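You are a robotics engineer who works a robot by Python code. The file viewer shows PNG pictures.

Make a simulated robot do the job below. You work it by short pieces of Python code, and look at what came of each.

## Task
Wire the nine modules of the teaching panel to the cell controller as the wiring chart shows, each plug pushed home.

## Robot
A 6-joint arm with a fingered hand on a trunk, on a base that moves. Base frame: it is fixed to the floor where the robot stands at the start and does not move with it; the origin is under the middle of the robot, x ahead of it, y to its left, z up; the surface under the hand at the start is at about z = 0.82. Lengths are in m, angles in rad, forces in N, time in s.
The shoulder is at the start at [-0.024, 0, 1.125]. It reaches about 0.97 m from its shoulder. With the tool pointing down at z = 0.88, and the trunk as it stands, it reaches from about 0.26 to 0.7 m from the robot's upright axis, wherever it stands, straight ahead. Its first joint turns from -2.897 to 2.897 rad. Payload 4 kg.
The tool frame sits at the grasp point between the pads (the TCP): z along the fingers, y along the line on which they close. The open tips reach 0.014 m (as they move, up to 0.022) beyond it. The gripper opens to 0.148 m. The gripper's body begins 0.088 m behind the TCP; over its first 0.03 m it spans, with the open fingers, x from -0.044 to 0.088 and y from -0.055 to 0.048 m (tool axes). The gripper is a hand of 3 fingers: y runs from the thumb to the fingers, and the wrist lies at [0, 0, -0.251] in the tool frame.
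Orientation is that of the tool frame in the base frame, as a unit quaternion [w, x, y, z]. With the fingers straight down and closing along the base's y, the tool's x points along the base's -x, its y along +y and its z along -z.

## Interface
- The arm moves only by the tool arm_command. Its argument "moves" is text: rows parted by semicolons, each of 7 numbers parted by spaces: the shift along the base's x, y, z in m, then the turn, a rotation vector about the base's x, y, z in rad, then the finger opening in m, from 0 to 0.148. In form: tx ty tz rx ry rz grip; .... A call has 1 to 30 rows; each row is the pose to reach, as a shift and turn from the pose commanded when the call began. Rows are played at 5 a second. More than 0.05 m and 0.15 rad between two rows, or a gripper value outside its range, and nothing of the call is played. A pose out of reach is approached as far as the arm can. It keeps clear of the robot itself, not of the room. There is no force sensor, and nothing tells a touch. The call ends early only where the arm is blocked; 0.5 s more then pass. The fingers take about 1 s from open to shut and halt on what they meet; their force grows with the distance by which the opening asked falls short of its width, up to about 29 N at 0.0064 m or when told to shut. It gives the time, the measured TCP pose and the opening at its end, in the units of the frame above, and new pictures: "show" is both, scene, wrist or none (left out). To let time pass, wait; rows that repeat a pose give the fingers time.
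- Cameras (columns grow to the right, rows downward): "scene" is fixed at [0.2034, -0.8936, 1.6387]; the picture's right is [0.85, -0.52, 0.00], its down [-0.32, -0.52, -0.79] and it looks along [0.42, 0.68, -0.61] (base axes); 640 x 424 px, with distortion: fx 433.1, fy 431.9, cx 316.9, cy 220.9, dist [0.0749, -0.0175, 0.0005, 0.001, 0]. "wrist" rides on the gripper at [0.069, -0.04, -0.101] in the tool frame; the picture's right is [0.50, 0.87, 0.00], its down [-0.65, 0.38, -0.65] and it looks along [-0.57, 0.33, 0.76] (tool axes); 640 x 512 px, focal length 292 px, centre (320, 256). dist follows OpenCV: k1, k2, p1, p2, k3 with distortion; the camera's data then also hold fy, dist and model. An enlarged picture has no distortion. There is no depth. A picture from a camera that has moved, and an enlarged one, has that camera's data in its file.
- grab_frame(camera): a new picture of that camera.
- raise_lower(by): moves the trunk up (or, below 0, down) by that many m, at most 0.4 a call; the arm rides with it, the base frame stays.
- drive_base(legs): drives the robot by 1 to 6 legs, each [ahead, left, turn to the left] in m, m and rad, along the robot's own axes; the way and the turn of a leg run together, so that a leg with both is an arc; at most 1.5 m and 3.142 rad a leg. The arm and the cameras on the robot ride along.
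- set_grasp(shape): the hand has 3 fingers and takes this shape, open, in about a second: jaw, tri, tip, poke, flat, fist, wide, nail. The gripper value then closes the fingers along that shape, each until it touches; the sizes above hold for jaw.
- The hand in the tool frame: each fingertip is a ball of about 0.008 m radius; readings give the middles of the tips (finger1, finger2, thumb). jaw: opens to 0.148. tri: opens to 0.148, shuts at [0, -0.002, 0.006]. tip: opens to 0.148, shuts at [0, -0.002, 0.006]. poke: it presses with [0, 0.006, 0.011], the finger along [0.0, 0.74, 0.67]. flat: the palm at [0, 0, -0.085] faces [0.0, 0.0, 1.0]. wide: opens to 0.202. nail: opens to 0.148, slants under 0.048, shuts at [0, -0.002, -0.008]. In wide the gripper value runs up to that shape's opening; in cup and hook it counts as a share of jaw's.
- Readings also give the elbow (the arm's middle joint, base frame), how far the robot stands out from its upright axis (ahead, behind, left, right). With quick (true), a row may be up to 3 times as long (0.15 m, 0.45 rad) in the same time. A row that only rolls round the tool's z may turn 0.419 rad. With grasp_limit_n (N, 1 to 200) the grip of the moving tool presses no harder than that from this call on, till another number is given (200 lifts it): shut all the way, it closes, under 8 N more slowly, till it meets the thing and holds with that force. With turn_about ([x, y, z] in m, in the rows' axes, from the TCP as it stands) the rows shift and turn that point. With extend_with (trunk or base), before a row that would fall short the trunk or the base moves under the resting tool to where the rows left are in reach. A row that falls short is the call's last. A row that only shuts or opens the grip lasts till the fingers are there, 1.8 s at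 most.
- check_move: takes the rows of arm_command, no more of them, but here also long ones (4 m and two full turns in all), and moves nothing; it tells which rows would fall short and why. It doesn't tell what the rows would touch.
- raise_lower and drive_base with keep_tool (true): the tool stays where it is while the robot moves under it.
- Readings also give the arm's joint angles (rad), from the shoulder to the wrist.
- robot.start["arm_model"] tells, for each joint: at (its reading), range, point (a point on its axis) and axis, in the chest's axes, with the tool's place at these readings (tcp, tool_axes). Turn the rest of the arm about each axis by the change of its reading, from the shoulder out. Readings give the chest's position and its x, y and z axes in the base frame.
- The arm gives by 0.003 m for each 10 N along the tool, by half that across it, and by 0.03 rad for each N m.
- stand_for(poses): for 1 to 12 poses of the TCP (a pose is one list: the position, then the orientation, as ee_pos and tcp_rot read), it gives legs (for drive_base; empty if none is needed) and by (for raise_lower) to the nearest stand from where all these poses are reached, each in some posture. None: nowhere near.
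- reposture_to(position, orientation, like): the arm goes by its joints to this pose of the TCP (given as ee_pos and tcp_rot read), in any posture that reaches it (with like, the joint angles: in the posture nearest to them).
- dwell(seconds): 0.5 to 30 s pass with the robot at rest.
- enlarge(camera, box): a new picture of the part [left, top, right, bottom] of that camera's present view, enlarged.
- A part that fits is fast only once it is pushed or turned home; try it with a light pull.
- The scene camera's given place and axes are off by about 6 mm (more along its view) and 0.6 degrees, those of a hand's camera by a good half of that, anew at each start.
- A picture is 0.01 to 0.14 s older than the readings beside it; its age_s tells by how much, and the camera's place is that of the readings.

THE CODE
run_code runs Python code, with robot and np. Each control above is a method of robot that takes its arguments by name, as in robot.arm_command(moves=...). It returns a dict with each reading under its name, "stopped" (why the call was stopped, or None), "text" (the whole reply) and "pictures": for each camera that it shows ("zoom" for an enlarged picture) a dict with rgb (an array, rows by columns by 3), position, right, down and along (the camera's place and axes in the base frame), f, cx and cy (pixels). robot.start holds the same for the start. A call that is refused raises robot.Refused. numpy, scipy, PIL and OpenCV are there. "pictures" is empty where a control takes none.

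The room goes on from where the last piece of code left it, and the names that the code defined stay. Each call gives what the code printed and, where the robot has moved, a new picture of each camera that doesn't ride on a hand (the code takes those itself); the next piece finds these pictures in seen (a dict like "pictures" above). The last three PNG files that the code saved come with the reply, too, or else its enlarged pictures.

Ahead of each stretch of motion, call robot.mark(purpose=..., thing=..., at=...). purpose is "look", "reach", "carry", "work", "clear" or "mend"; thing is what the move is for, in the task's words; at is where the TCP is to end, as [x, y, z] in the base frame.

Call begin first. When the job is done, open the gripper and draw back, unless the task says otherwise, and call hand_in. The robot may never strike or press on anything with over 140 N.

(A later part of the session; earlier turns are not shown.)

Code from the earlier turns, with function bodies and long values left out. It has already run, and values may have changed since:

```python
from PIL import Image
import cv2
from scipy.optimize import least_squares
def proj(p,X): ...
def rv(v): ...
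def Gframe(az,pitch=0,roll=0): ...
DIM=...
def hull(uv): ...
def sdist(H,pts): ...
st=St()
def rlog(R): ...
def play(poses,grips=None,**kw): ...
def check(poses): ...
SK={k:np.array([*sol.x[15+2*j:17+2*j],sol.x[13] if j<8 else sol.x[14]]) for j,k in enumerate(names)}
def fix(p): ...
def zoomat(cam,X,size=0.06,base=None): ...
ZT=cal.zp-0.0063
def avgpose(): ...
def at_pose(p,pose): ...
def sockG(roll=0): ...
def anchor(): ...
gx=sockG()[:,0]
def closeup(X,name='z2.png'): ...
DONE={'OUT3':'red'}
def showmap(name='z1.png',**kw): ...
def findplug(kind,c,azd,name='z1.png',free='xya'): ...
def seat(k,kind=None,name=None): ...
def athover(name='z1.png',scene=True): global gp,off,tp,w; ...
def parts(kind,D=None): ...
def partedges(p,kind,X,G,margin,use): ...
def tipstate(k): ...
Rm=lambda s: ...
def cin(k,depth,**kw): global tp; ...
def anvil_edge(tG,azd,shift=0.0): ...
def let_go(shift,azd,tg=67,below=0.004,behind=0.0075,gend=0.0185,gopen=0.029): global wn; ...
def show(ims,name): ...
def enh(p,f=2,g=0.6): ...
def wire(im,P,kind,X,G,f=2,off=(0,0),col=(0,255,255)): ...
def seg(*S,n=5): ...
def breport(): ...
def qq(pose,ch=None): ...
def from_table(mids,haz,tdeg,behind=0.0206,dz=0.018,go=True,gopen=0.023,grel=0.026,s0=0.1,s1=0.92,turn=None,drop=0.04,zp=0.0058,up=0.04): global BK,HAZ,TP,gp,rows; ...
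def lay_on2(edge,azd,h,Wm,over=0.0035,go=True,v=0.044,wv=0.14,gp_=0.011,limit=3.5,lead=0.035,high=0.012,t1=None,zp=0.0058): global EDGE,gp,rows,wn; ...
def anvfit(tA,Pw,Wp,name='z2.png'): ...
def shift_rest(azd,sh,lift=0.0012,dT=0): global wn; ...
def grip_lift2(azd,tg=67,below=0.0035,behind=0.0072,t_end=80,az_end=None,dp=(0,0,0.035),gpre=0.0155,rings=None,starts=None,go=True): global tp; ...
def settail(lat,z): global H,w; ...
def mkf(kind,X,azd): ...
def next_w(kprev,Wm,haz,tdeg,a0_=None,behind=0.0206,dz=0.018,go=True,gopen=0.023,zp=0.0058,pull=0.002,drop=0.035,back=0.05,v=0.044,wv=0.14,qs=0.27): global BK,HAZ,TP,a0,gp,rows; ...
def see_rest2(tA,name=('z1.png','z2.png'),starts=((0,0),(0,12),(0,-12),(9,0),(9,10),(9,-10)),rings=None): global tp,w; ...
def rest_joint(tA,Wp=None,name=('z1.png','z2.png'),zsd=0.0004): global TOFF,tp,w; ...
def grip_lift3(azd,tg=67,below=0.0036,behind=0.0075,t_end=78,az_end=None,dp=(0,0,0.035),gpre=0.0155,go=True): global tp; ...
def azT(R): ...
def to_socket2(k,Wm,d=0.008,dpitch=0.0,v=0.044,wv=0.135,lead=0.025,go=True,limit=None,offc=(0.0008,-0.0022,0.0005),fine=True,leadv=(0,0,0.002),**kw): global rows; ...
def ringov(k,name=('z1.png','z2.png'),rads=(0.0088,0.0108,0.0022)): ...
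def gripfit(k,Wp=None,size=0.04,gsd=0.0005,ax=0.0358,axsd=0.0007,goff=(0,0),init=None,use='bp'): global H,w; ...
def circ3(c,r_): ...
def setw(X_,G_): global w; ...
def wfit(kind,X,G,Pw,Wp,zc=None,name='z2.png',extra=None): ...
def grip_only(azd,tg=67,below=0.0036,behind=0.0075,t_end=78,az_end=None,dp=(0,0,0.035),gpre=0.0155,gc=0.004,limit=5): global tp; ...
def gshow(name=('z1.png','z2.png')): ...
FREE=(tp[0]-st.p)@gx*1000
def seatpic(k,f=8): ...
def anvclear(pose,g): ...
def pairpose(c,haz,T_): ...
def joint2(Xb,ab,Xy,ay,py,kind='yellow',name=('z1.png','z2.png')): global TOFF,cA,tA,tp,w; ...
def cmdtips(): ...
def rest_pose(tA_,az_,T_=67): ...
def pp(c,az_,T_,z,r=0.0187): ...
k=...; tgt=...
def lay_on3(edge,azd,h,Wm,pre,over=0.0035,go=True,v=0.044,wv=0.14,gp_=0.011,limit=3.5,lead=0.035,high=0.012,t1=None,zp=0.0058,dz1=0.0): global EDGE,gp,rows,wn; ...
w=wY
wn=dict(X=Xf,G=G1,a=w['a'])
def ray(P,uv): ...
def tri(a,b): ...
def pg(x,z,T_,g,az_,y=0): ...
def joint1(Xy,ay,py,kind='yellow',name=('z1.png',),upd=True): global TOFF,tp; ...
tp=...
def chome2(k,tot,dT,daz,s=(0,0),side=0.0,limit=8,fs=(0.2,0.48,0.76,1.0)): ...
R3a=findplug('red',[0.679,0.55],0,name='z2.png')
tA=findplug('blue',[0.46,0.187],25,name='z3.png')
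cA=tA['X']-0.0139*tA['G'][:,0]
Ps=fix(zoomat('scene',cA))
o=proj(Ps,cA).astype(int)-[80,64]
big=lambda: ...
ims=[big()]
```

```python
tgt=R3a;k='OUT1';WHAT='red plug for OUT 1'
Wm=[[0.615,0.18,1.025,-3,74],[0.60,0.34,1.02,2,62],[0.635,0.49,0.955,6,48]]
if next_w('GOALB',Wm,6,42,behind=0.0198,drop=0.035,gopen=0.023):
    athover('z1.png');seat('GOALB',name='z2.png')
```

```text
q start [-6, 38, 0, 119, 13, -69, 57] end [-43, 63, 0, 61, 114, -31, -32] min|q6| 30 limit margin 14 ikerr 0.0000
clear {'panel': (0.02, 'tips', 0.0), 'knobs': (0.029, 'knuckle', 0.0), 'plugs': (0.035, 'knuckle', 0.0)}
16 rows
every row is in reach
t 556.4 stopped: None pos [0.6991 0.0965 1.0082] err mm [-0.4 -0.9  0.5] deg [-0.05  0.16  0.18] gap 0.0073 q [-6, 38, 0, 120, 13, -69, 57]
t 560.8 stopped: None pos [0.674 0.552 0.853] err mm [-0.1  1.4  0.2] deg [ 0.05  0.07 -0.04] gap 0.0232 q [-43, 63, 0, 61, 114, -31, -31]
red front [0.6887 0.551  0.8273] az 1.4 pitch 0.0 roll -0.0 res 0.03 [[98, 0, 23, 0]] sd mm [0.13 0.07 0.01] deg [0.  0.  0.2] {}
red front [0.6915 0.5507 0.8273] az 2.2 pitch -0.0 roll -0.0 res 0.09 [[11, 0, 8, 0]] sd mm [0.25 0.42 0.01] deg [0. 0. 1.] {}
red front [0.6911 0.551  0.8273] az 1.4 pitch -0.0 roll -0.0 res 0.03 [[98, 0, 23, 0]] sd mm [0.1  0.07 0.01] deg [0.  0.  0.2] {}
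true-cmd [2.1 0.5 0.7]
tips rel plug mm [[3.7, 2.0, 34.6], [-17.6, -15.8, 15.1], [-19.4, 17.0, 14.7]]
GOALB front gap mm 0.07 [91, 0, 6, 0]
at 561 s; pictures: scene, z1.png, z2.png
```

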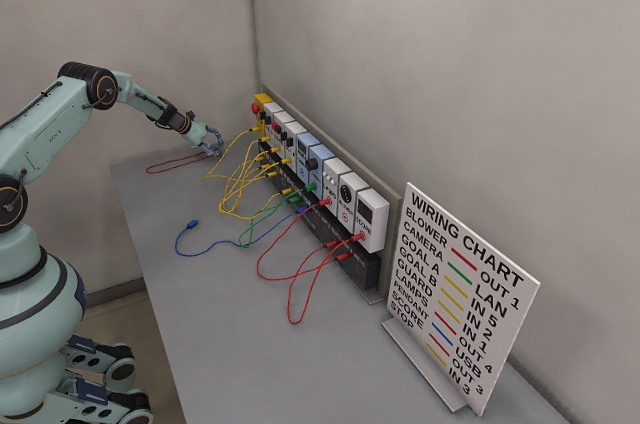

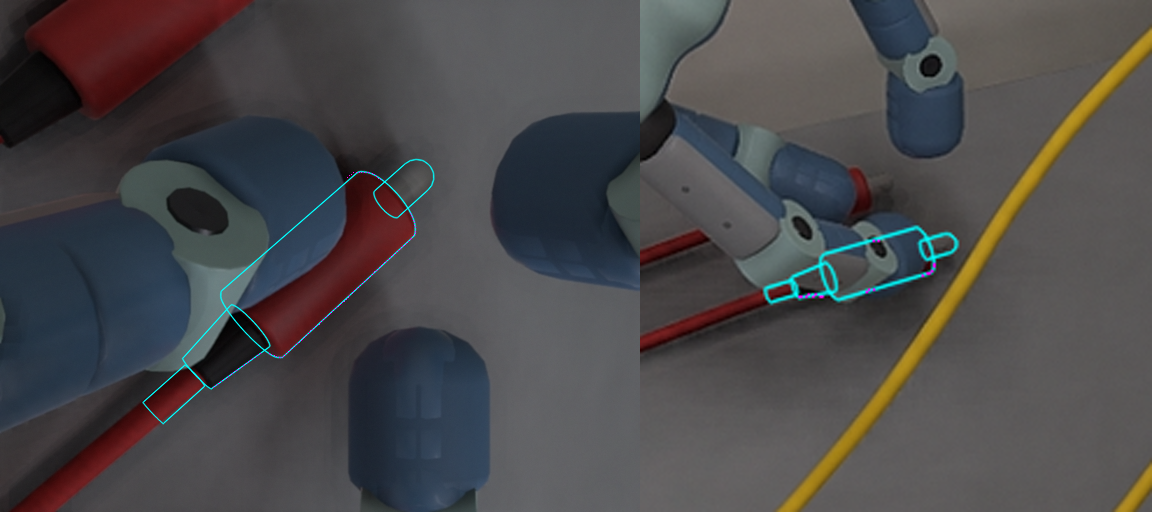

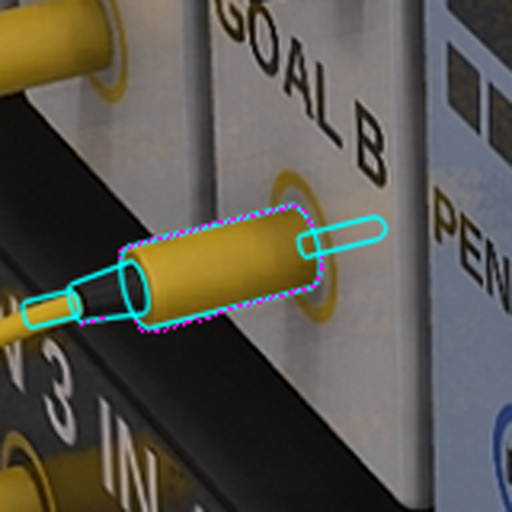

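```python
Wm=[[0.625,0.485,0.85,-14,44],[0.535,0.43,0.853,-38,46],[0.465,0.355,0.856,-56,47],[0.428,0.265,0.861,-62,48],[0.436,0.208,0.863,-60,48]]
pre=[(0,0.009),(0,0.003)]
if lay_on3(anvil_edge(tA,-61),-60,0.013,Wm,pre,over=0.005,t1=48,zp=0.0056,dz1=-0.001,lead=-0.026,high=0.005,v=0.046):
    TOFF=np.array([0.001,-0.0005,0.0004]);pose=avgpose();tp=(pose[0]+TOFF,pose[1]);closeup(wn['X']-0.014*wn['G'][:,0])
```

```text
supported length 16.4 mm
q start [-43, 64, 0, 61, 112, -30, -29] end [-39, 42, 0, 120, 108, -56, 45] min|q6| 30 limit margin 26 ikerr 0.0000
clear {'table': (0.054, 'palm', 0.0)}
15 rows
every row is in reach [0.6714 0.5503 0.8346] [0.4484 0.1845 0.8487]
t 562.4 stopped: None pos [0.6721 0.5515 0.8368] err mm [0.7 1.2 2.2] deg [ 0.45 -0.17  0.14] gap 0.0227 q [-43, 64, 0, 61, 111, -30, -28]
[[0.0131, 0.0069, 0.0041], [-0.0131, 0.0075, 0.0039], [0.0001, -0.0154, 0.0035]] spacing 26.4
t 566.3 stopped: None pos [0.4492 0.1858 0.8508] err mm [0.8 1.3 2.1] deg [ 0.06 -0.02  0.09] gap 0.0176 q [-39, 42, 0, 119, 107, -55, 45]
[[0.0105, 0.0056, 0.0032], [-0.0117, 0.0072, 0.0061], [0.0005, -0.0147, 0.0039]] spacing 25.2
at 566 s; pictures: scene, z2.png
```

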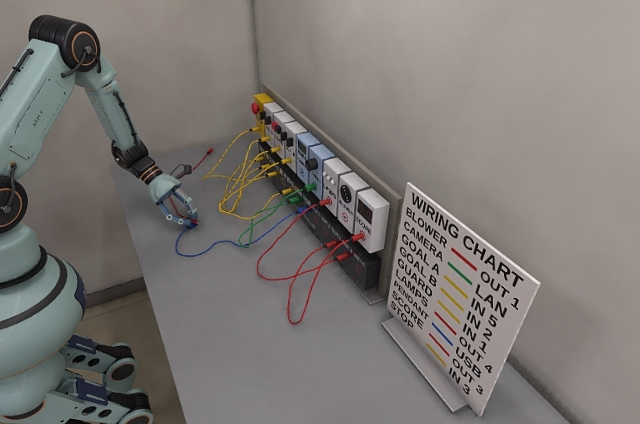

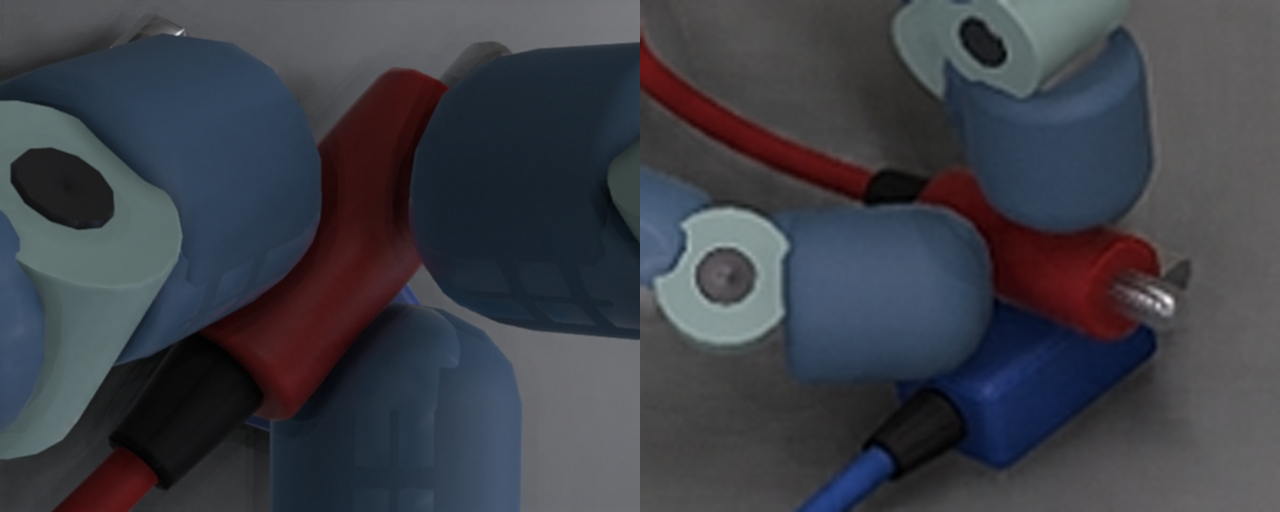

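```python
see_rest2(tA,starts=((0,0),(0,-8),(6,0)));showmap('z3.png')
```

```text
scores [104, 103, 103] front [0.459  0.168  0.8414] az -62.1 pitch 0.7 true-cmd [ 1.4 -0.4  1.6]
tips rel plug mm [[-8.1, 0.2, 15.7], [-18.0, -12.6, 0.2], [-20.8, 12.3, 1.4]]
front/shoulder rel anvil centre [array([  1.7, -16. ,  14. ]), array([ 1.6, 12. , 13.7])]
at 566 s; pictures: z1.png, z2.png, z3.png
```

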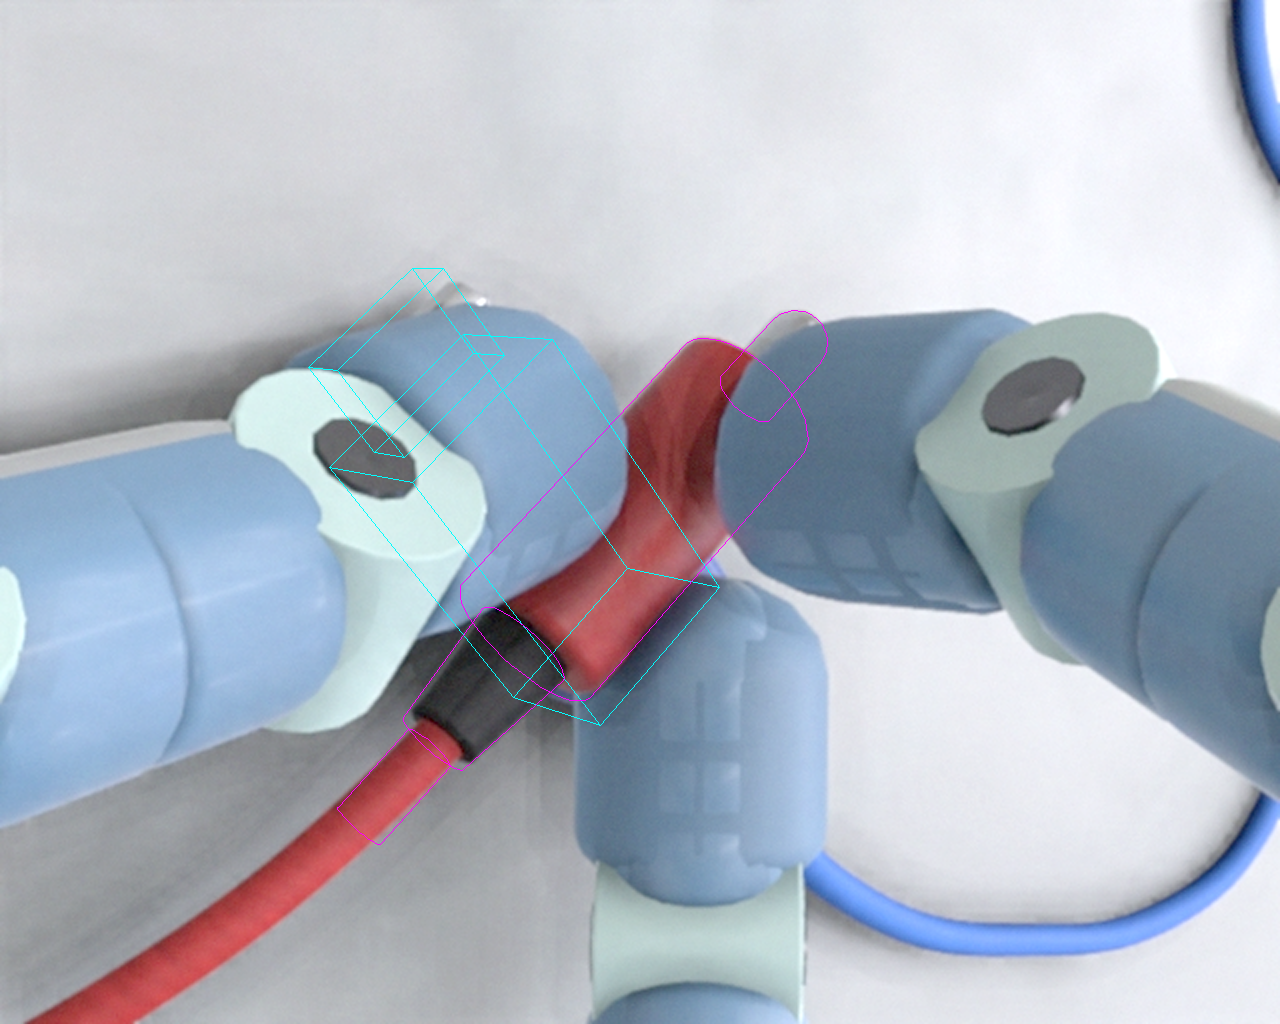

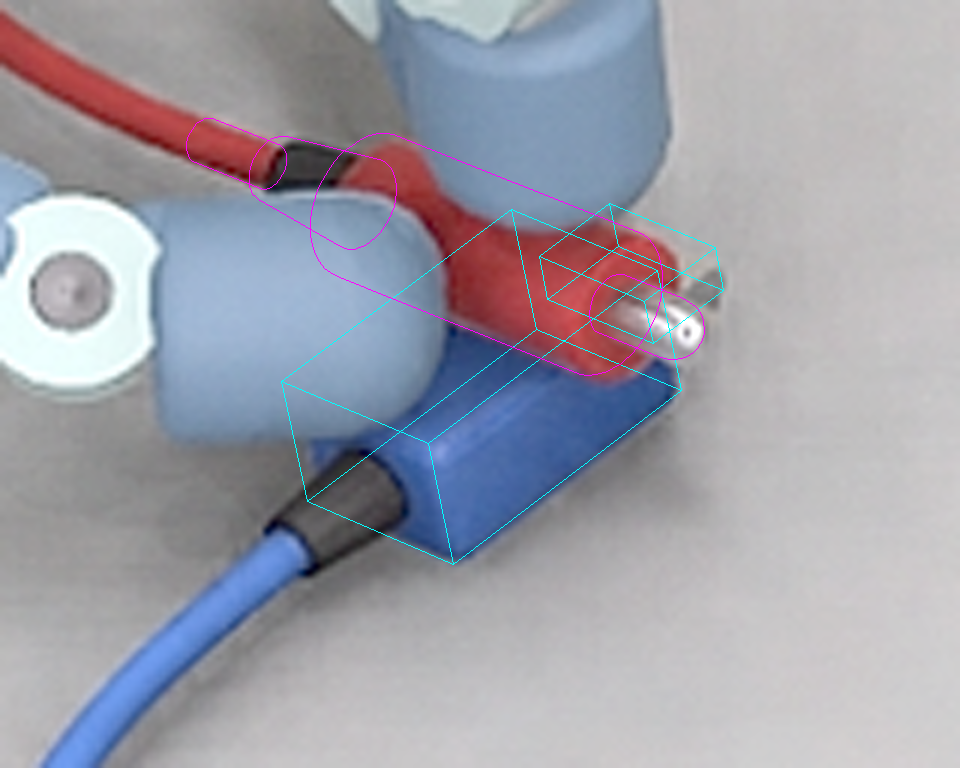

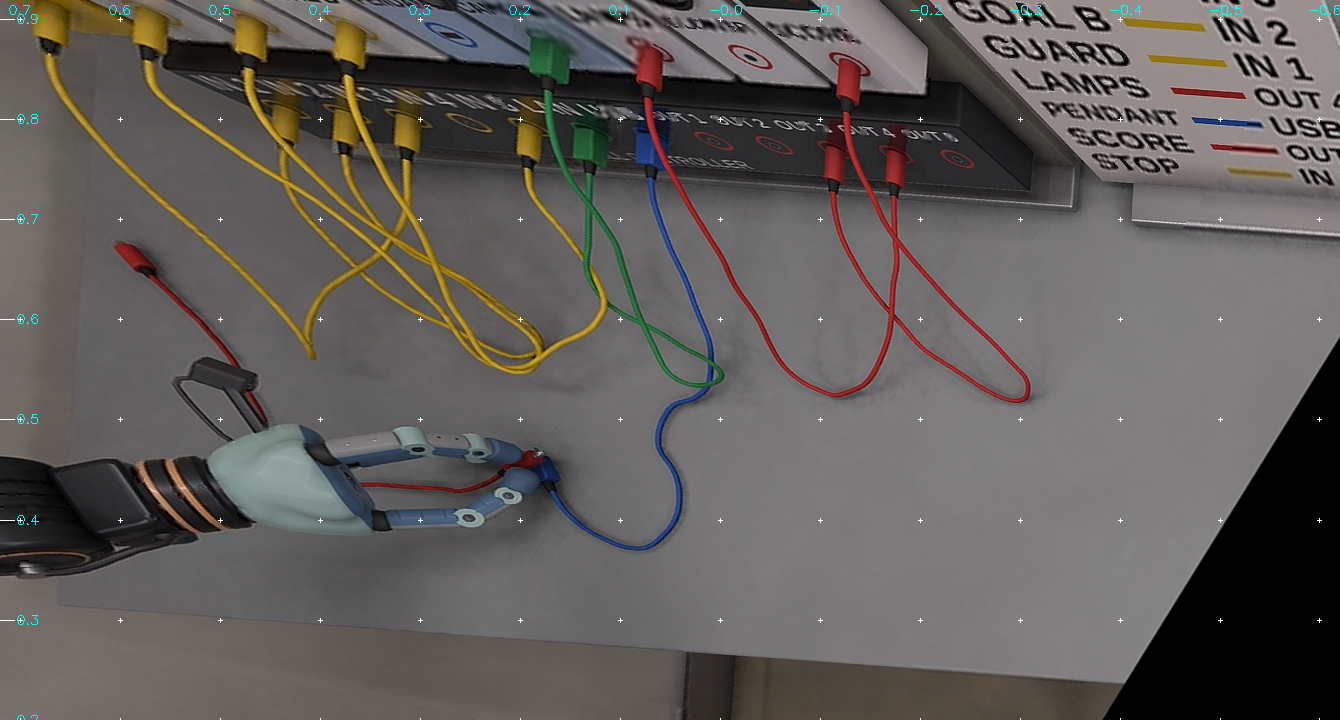

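```python
rest_joint(tA)
if let_go([0,0,0],-63,tg=66):
    pose=avgpose();tp=(pose[0]+TOFF,pose[1]);closeup(wn['X']-0.02*wn['G'][:,0])
```

```text
front [0.4603 0.1677 0.8403] az -61.9 pitch 0.1 true-cmd [3.3 1.9 3.4] TOFF [2.9 1.7 2.2] [[69, 18, 40, 0], [36, 6, 7, 0]]
tips rel plug mm [[-10.2, 2.0, 18.5], [-20.0, -10.9, 2.9], [-22.8, 14.1, 4.1]]
front/shoulder rel anvil centre [array([  2.7, -16.9,  12.9]), array([ 2.5, 11.1, 12.9])]
t 568.7 stopped: None pos [0.4388 0.1986 0.8416] err mm [-0.4 -0.7  0.6] deg [ 0.27 -0.48  0.5 ] gap 0.0234 q [-45, 55, 0, 110, 109, -74, 53]
[[0.0129, 0.0079, 0.0045], [-0.0146, 0.008, 0.0043], [0.0001, -0.0162, 0.0051]]
at 569 s; pictures: scene, z1.png, z2.png
```

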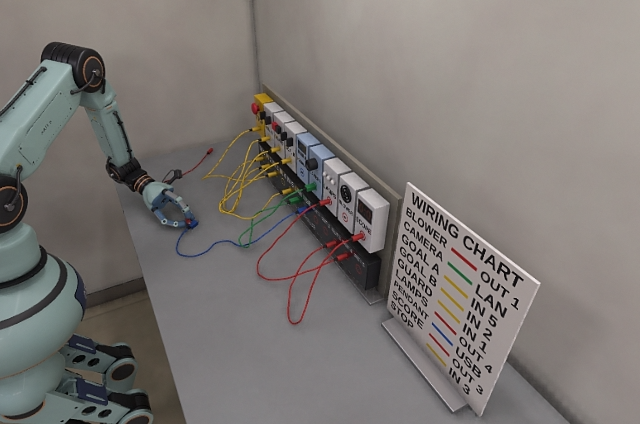

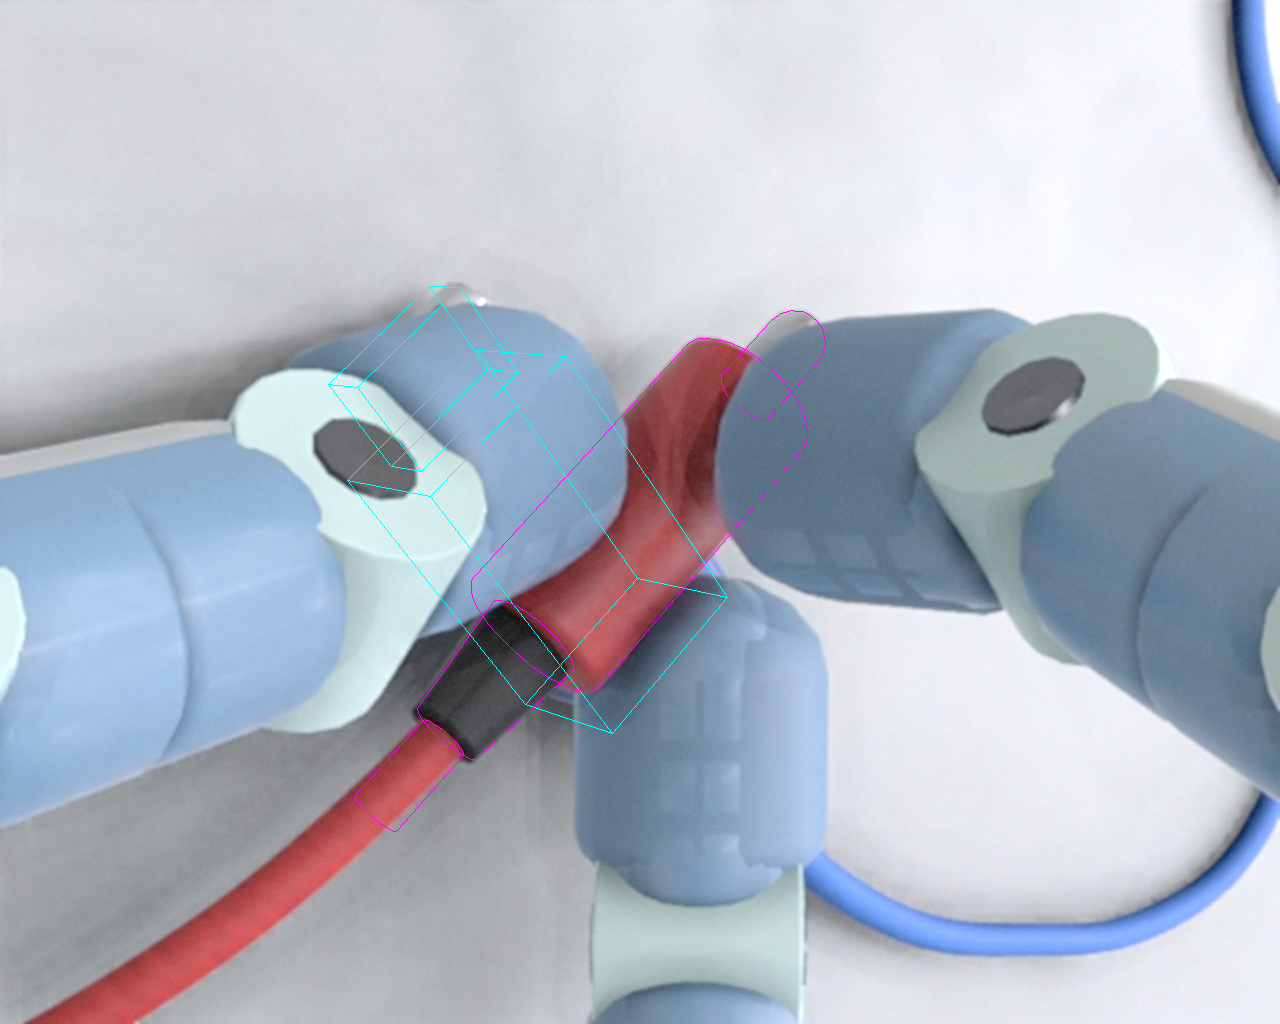

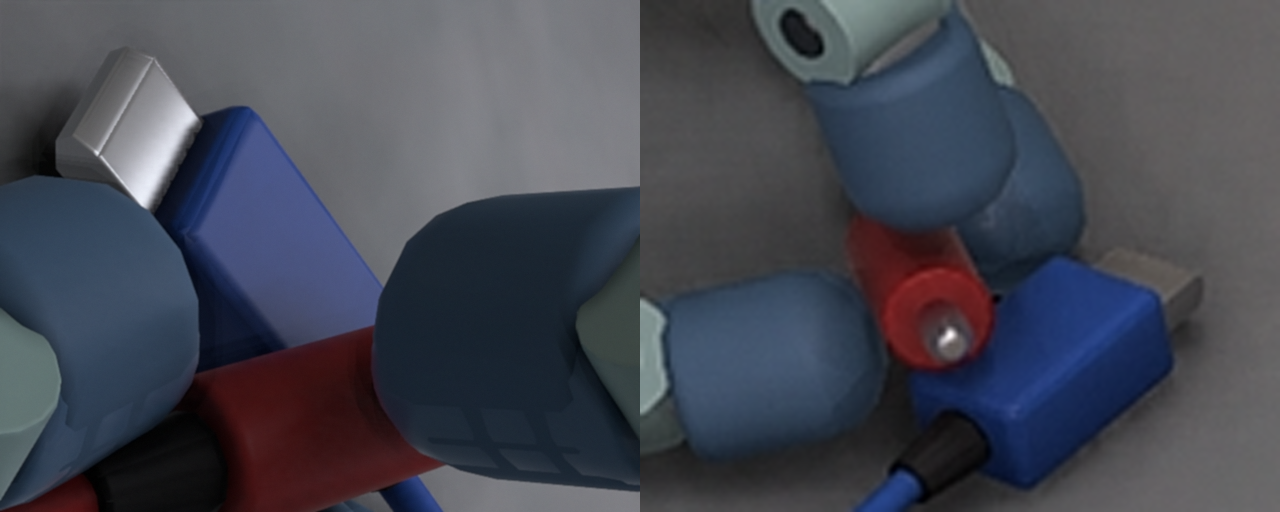

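```python
c=tp[0]+tp[1]@np.array([0,0,0.008]);Pw=at_pose(zoomat('wrist',c,0.09),tp);Ps=fix(zoomat('scene',c))
Image.fromarray(enh(Pw)).save('z1.png');o=proj(Ps,c).astype(int)-[100,80];Image.fromarray(cv2.resize(enh(Ps,1)[o[1]:o[1]+160,o[0]:o[0]+200],None,fx=6,fy=6,interpolation=cv2.INTER_CUBIC)).save('z2.png');print(o)
```

```text
[216 132]
at 569 s; pictures: z1.png, z2.png
```

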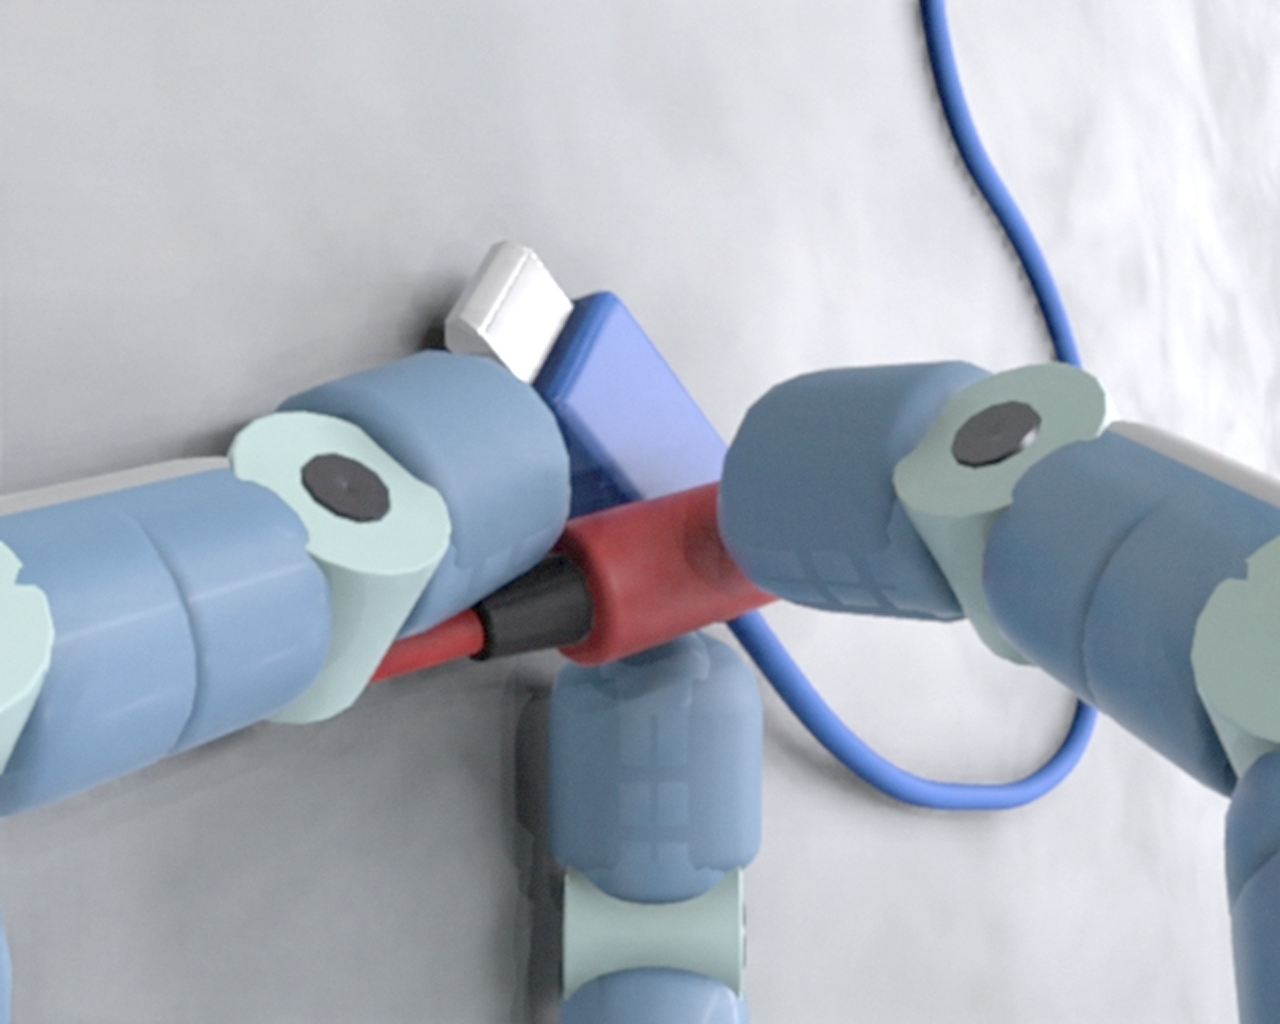

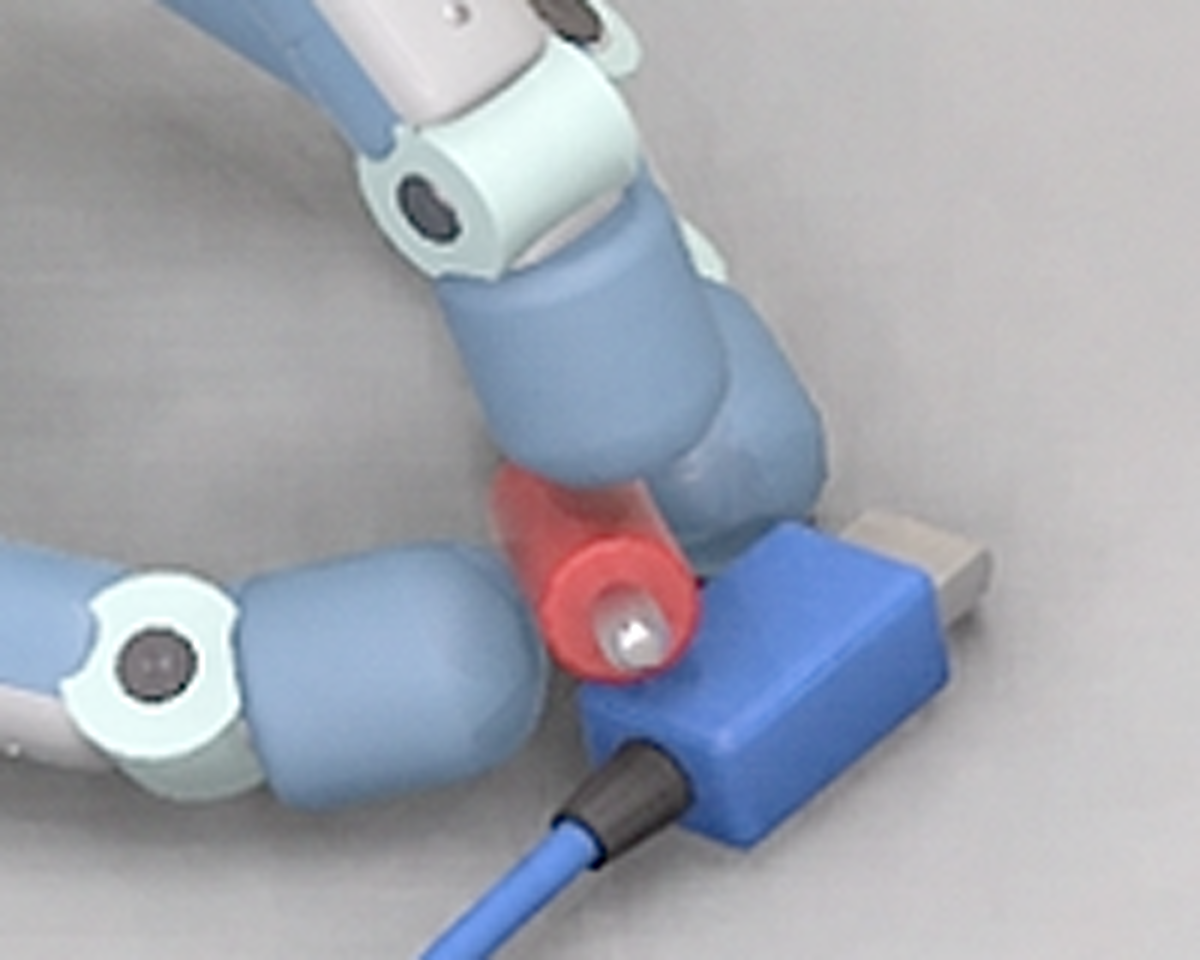

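```python
def p2(uv): return np.array(uv)/6+o
# front face centre from the scene picture, tail and shoulder from the wrist picture
B=parts('red');L=0.028
def get(x): return x[:3],Gframe(x[3],x[4])
Ew_b=np.array([[572,521],[640,503],[715,485],[590,662],[680,631],[765,601]])/2;Ew_r=np.array([[480,602],[520,577],[480,658],[540,649]])/2
def f(x):
    X_,G_=get(x);r=[(proj(Ps,X_)-p2([621,608]))*1.0,(proj(Ps,X_+0.0085*G_[:,0])-p2([637,640]))*0.5,(proj(Pw,X_-0.040*G_[:,0])-np.array([476,631])/2)*0.3,sdist(hull(proj(Pw,X_+B[0]@G_.T)),Ew_b)*0.4,sdist(hull(proj(Pw,X_+B[2]@G_.T)),Ew_r)*0.4]
    r.append(sdist(hull(proj(Ps,X_+B[0]@G_.T)),np.array([p2([490,500]),p2([520,570]),p2([650,495]),p2([690,570])])))
    return np.concatenate(r)
s=least_squares(f,np.r_[0.441,0.18,0.846,np.radians(-90),0.3],x_scale=[0.001]*3+[0.03]*2);X_,G_=get(s.x);print(X_,np.degrees(s.x[3:]),np.round(s.fun,1))
print('tips rel plug mm',[np.round(G_.T@(tp[0]+tp[1]@np.array(t_)-X_)*1000,1).tolist() for t_ in st.r['fingertips']],'heights',[round(((tp[0]+tp[1]@np.array(t_))[2]-ZT)*1000,1) for t_ in st.r['fingertips']])
print('rel anvil',[np.round((X_-s_*G_[:,0]-cA)@tA['G']*1000,1) for s_ in(0,0.014,0.028,0.04)])
a_=wire(enh(Pw),Pw,'blue',tA['X'],tA['G']);b_=wire(cv2.resize(enh(Ps,1)[o[1]:o[1]+160,o[0]:o[0]+200],None,fx=6,fy=6,interpolation=cv2.INTER_CUBIC),Ps,'blue',tA['X'],tA['G'],6,o)
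for q_ in B:
    cv2.polylines(a_,[(hull(proj(Pw,X_+q_@G_.T))*2).astype(np.int32)],True,(255,0,255),1);cv2.polylines(b_,[((hull(proj(Ps,X_+q_@G_.T))-o)*6).astype(np.int32)],True,(255,0,255),1)
Image.fromarray(a_).save('z1.png');Image.fromarray(b_).save('z2.png');setw(X_,G_)
```

```text
[0.44   0.1737 0.8434] [-96.5803  13.4936] [ 1.   0.2  0.7  0.5 -0.8  0.3  0.8  0.6  0.1 -0.2 -1.6 -1.5 -1.4 -0.2  1.5 -0.5  0.4  0.  -1.2 -0.9]
tips rel plug mm [[-15.1, 3.7, 16.6], [-20.7, -13.1, -4.4], [-35.2, 10.9, -0.5]] heights [np.float64(35.1), np.float64(13.4), np.float64(13.9)]
rel anvil [array([-12.5,  -2.1,  16. ]), array([-4.9,  9.1, 12.8]), array([ 2.8, 20.4,  9.5]), array([ 9.3, 30. ,  6.7])]
at 569 s; pictures: z1.png, z2.png
```

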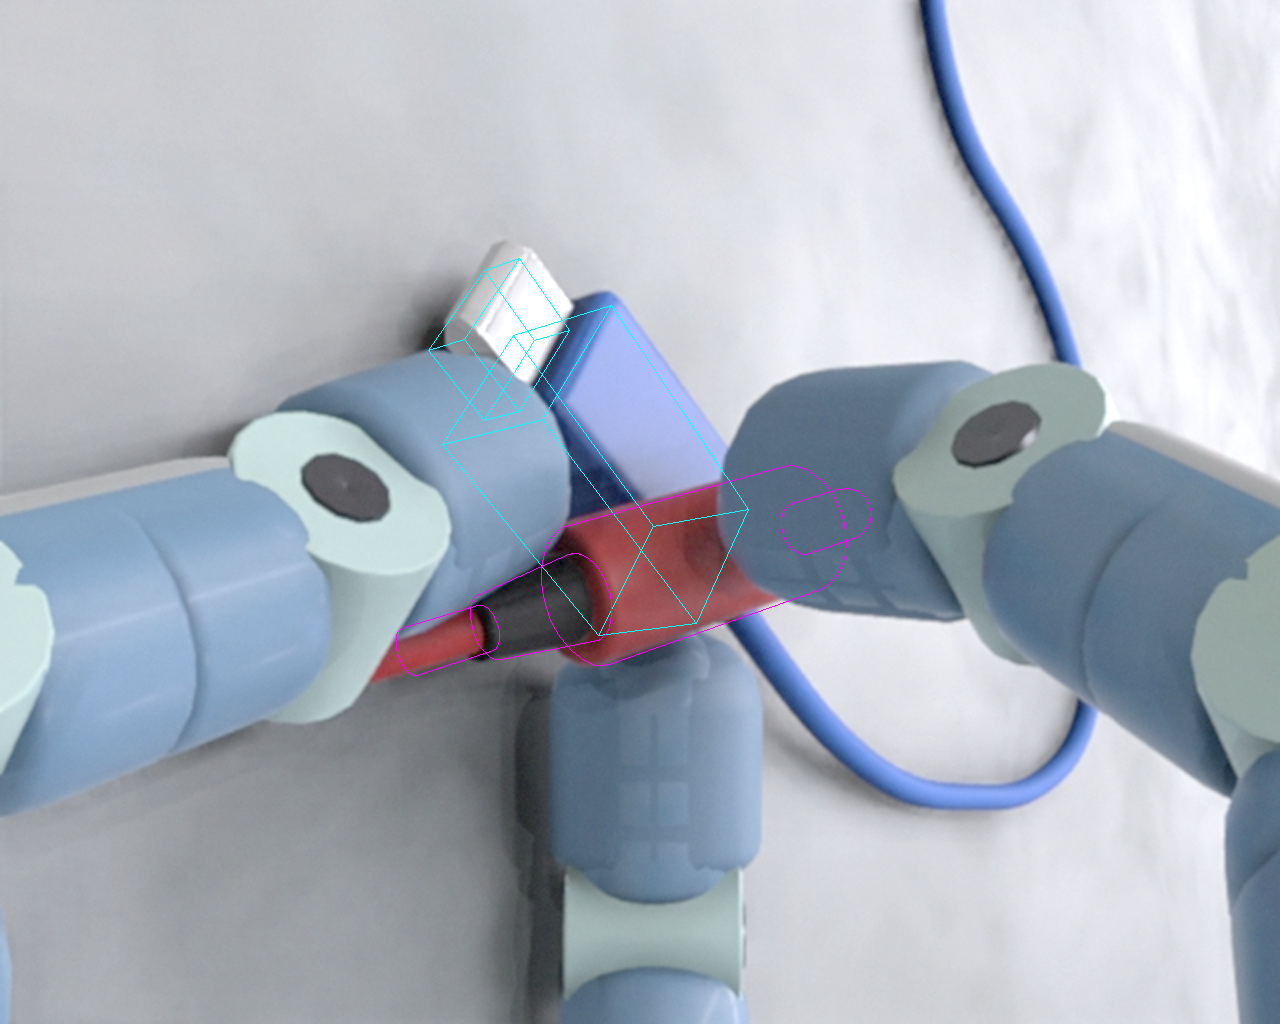

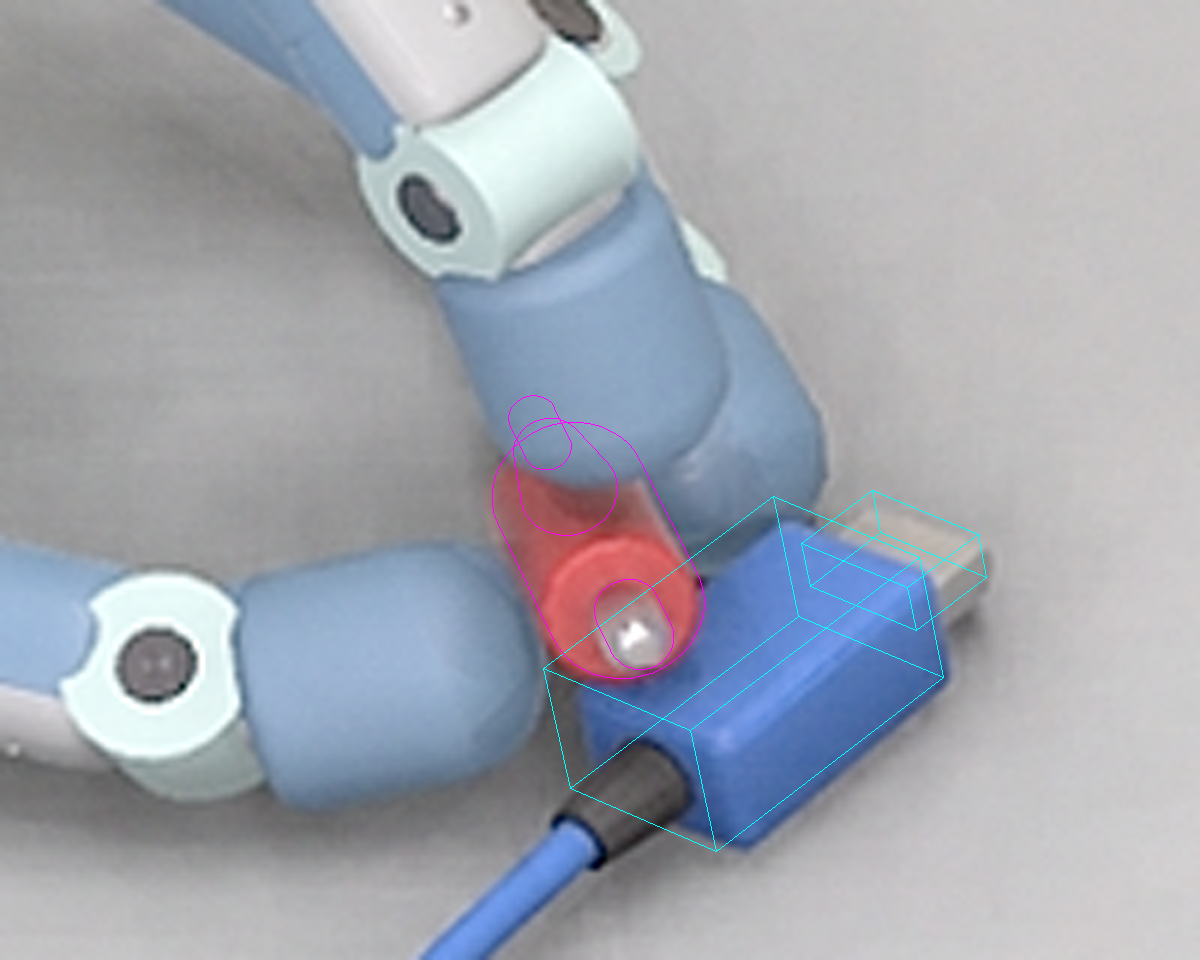

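```python
anchor();G1=Gframe(w['a']);Xf=w['X'].copy()
pc=tp[0]+tp[1]@np.mean(st.r['fingertips'][1:],0);print(np.round((pc-Xf)@G1*1000,1),(pc[2]-ZT)*1000)
S=[(-27.5,13.2,64,0.025,-66,-1),(-25.5,13,60,0.026,-72.5,-0.5),(-23.5,13,56,0.026,-79,0),(-21.5,13,52,0.026,-85.5,0),(-20,13,49,0.026,-92,0),(-20,13,47,0.026,-95,0)]
rows=[pg(*s) for s in S];gs=[s[3] for s in S]
print([round(np.linalg.norm(rlog(b[1]@a[1].T)),3) for a,b in zip([(st.p,st.R)]+rows,rows)]);print([anvclear((p_+tp[0]-st.p,R_),g).tolist() for (p_,R_),g in zip(rows,gs)])
c_=check(rows).split('\n')[0];print(c_)
if 'every row' in c_:
    robot.mark(purpose='mend',thing=WHAT+': pinch it again in line',at=[float(x) for x in rows[-1][0]])
    r=play(rows,gs);print(r['fingertips']);pose=avgpose();tp=(pose[0]+TOFF,pose[1])
    c=tp[0]+tp[1]@np.array([0,0,0.008]);Pw=at_pose(zoomat('wrist',c,0.1),tp);Ps=fix(zoomat('scene',c))
    Image.fromarray(enh(Pw)).save('z1.png');o=proj(Ps,c).astype(int)-[100,80];Image.fromarray(cv2.resize(enh(Ps,1)[o[1]:o[1]+160,o[0]:o[0]+200],None,fx=6,fy=6,interpolation=cv2.INTER_CUBIC)).save('z2.png');showmap('z3.png')
```

```text
[-26.6  -1.1  -8.9] 13.635486744320136
[np.float64(0.069), np.float64(0.133), np.float64(0.133), np.float64(0.133), np.float64(0.125), np.float64(0.063)]
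[[19.8, 5.6, 4.4], [19.2, 6.0, 0.8], [17.9, 6.2, -2.9], [16.6, 6.6, -5.8], [15.5, 7.3, -7.7], [14.7, 8.0, -8.0]]
every row is in reach
t 570.3 stopped: None pos [0.4409 0.189  0.8424] err mm [1.2 0.6 0.3] deg [ 0.17 -0.43  0.37] gap 0.0265 q [-34, 49, 0, 99, 138, -68, 41]
[[0.0176, 0.0112, 0.0063], [-0.0183, 0.0089, 0.0052], [-0.0001, -0.0205, 0.0053]]
at 570 s; pictures: scene, z1.png, z2.png, z3.png
```

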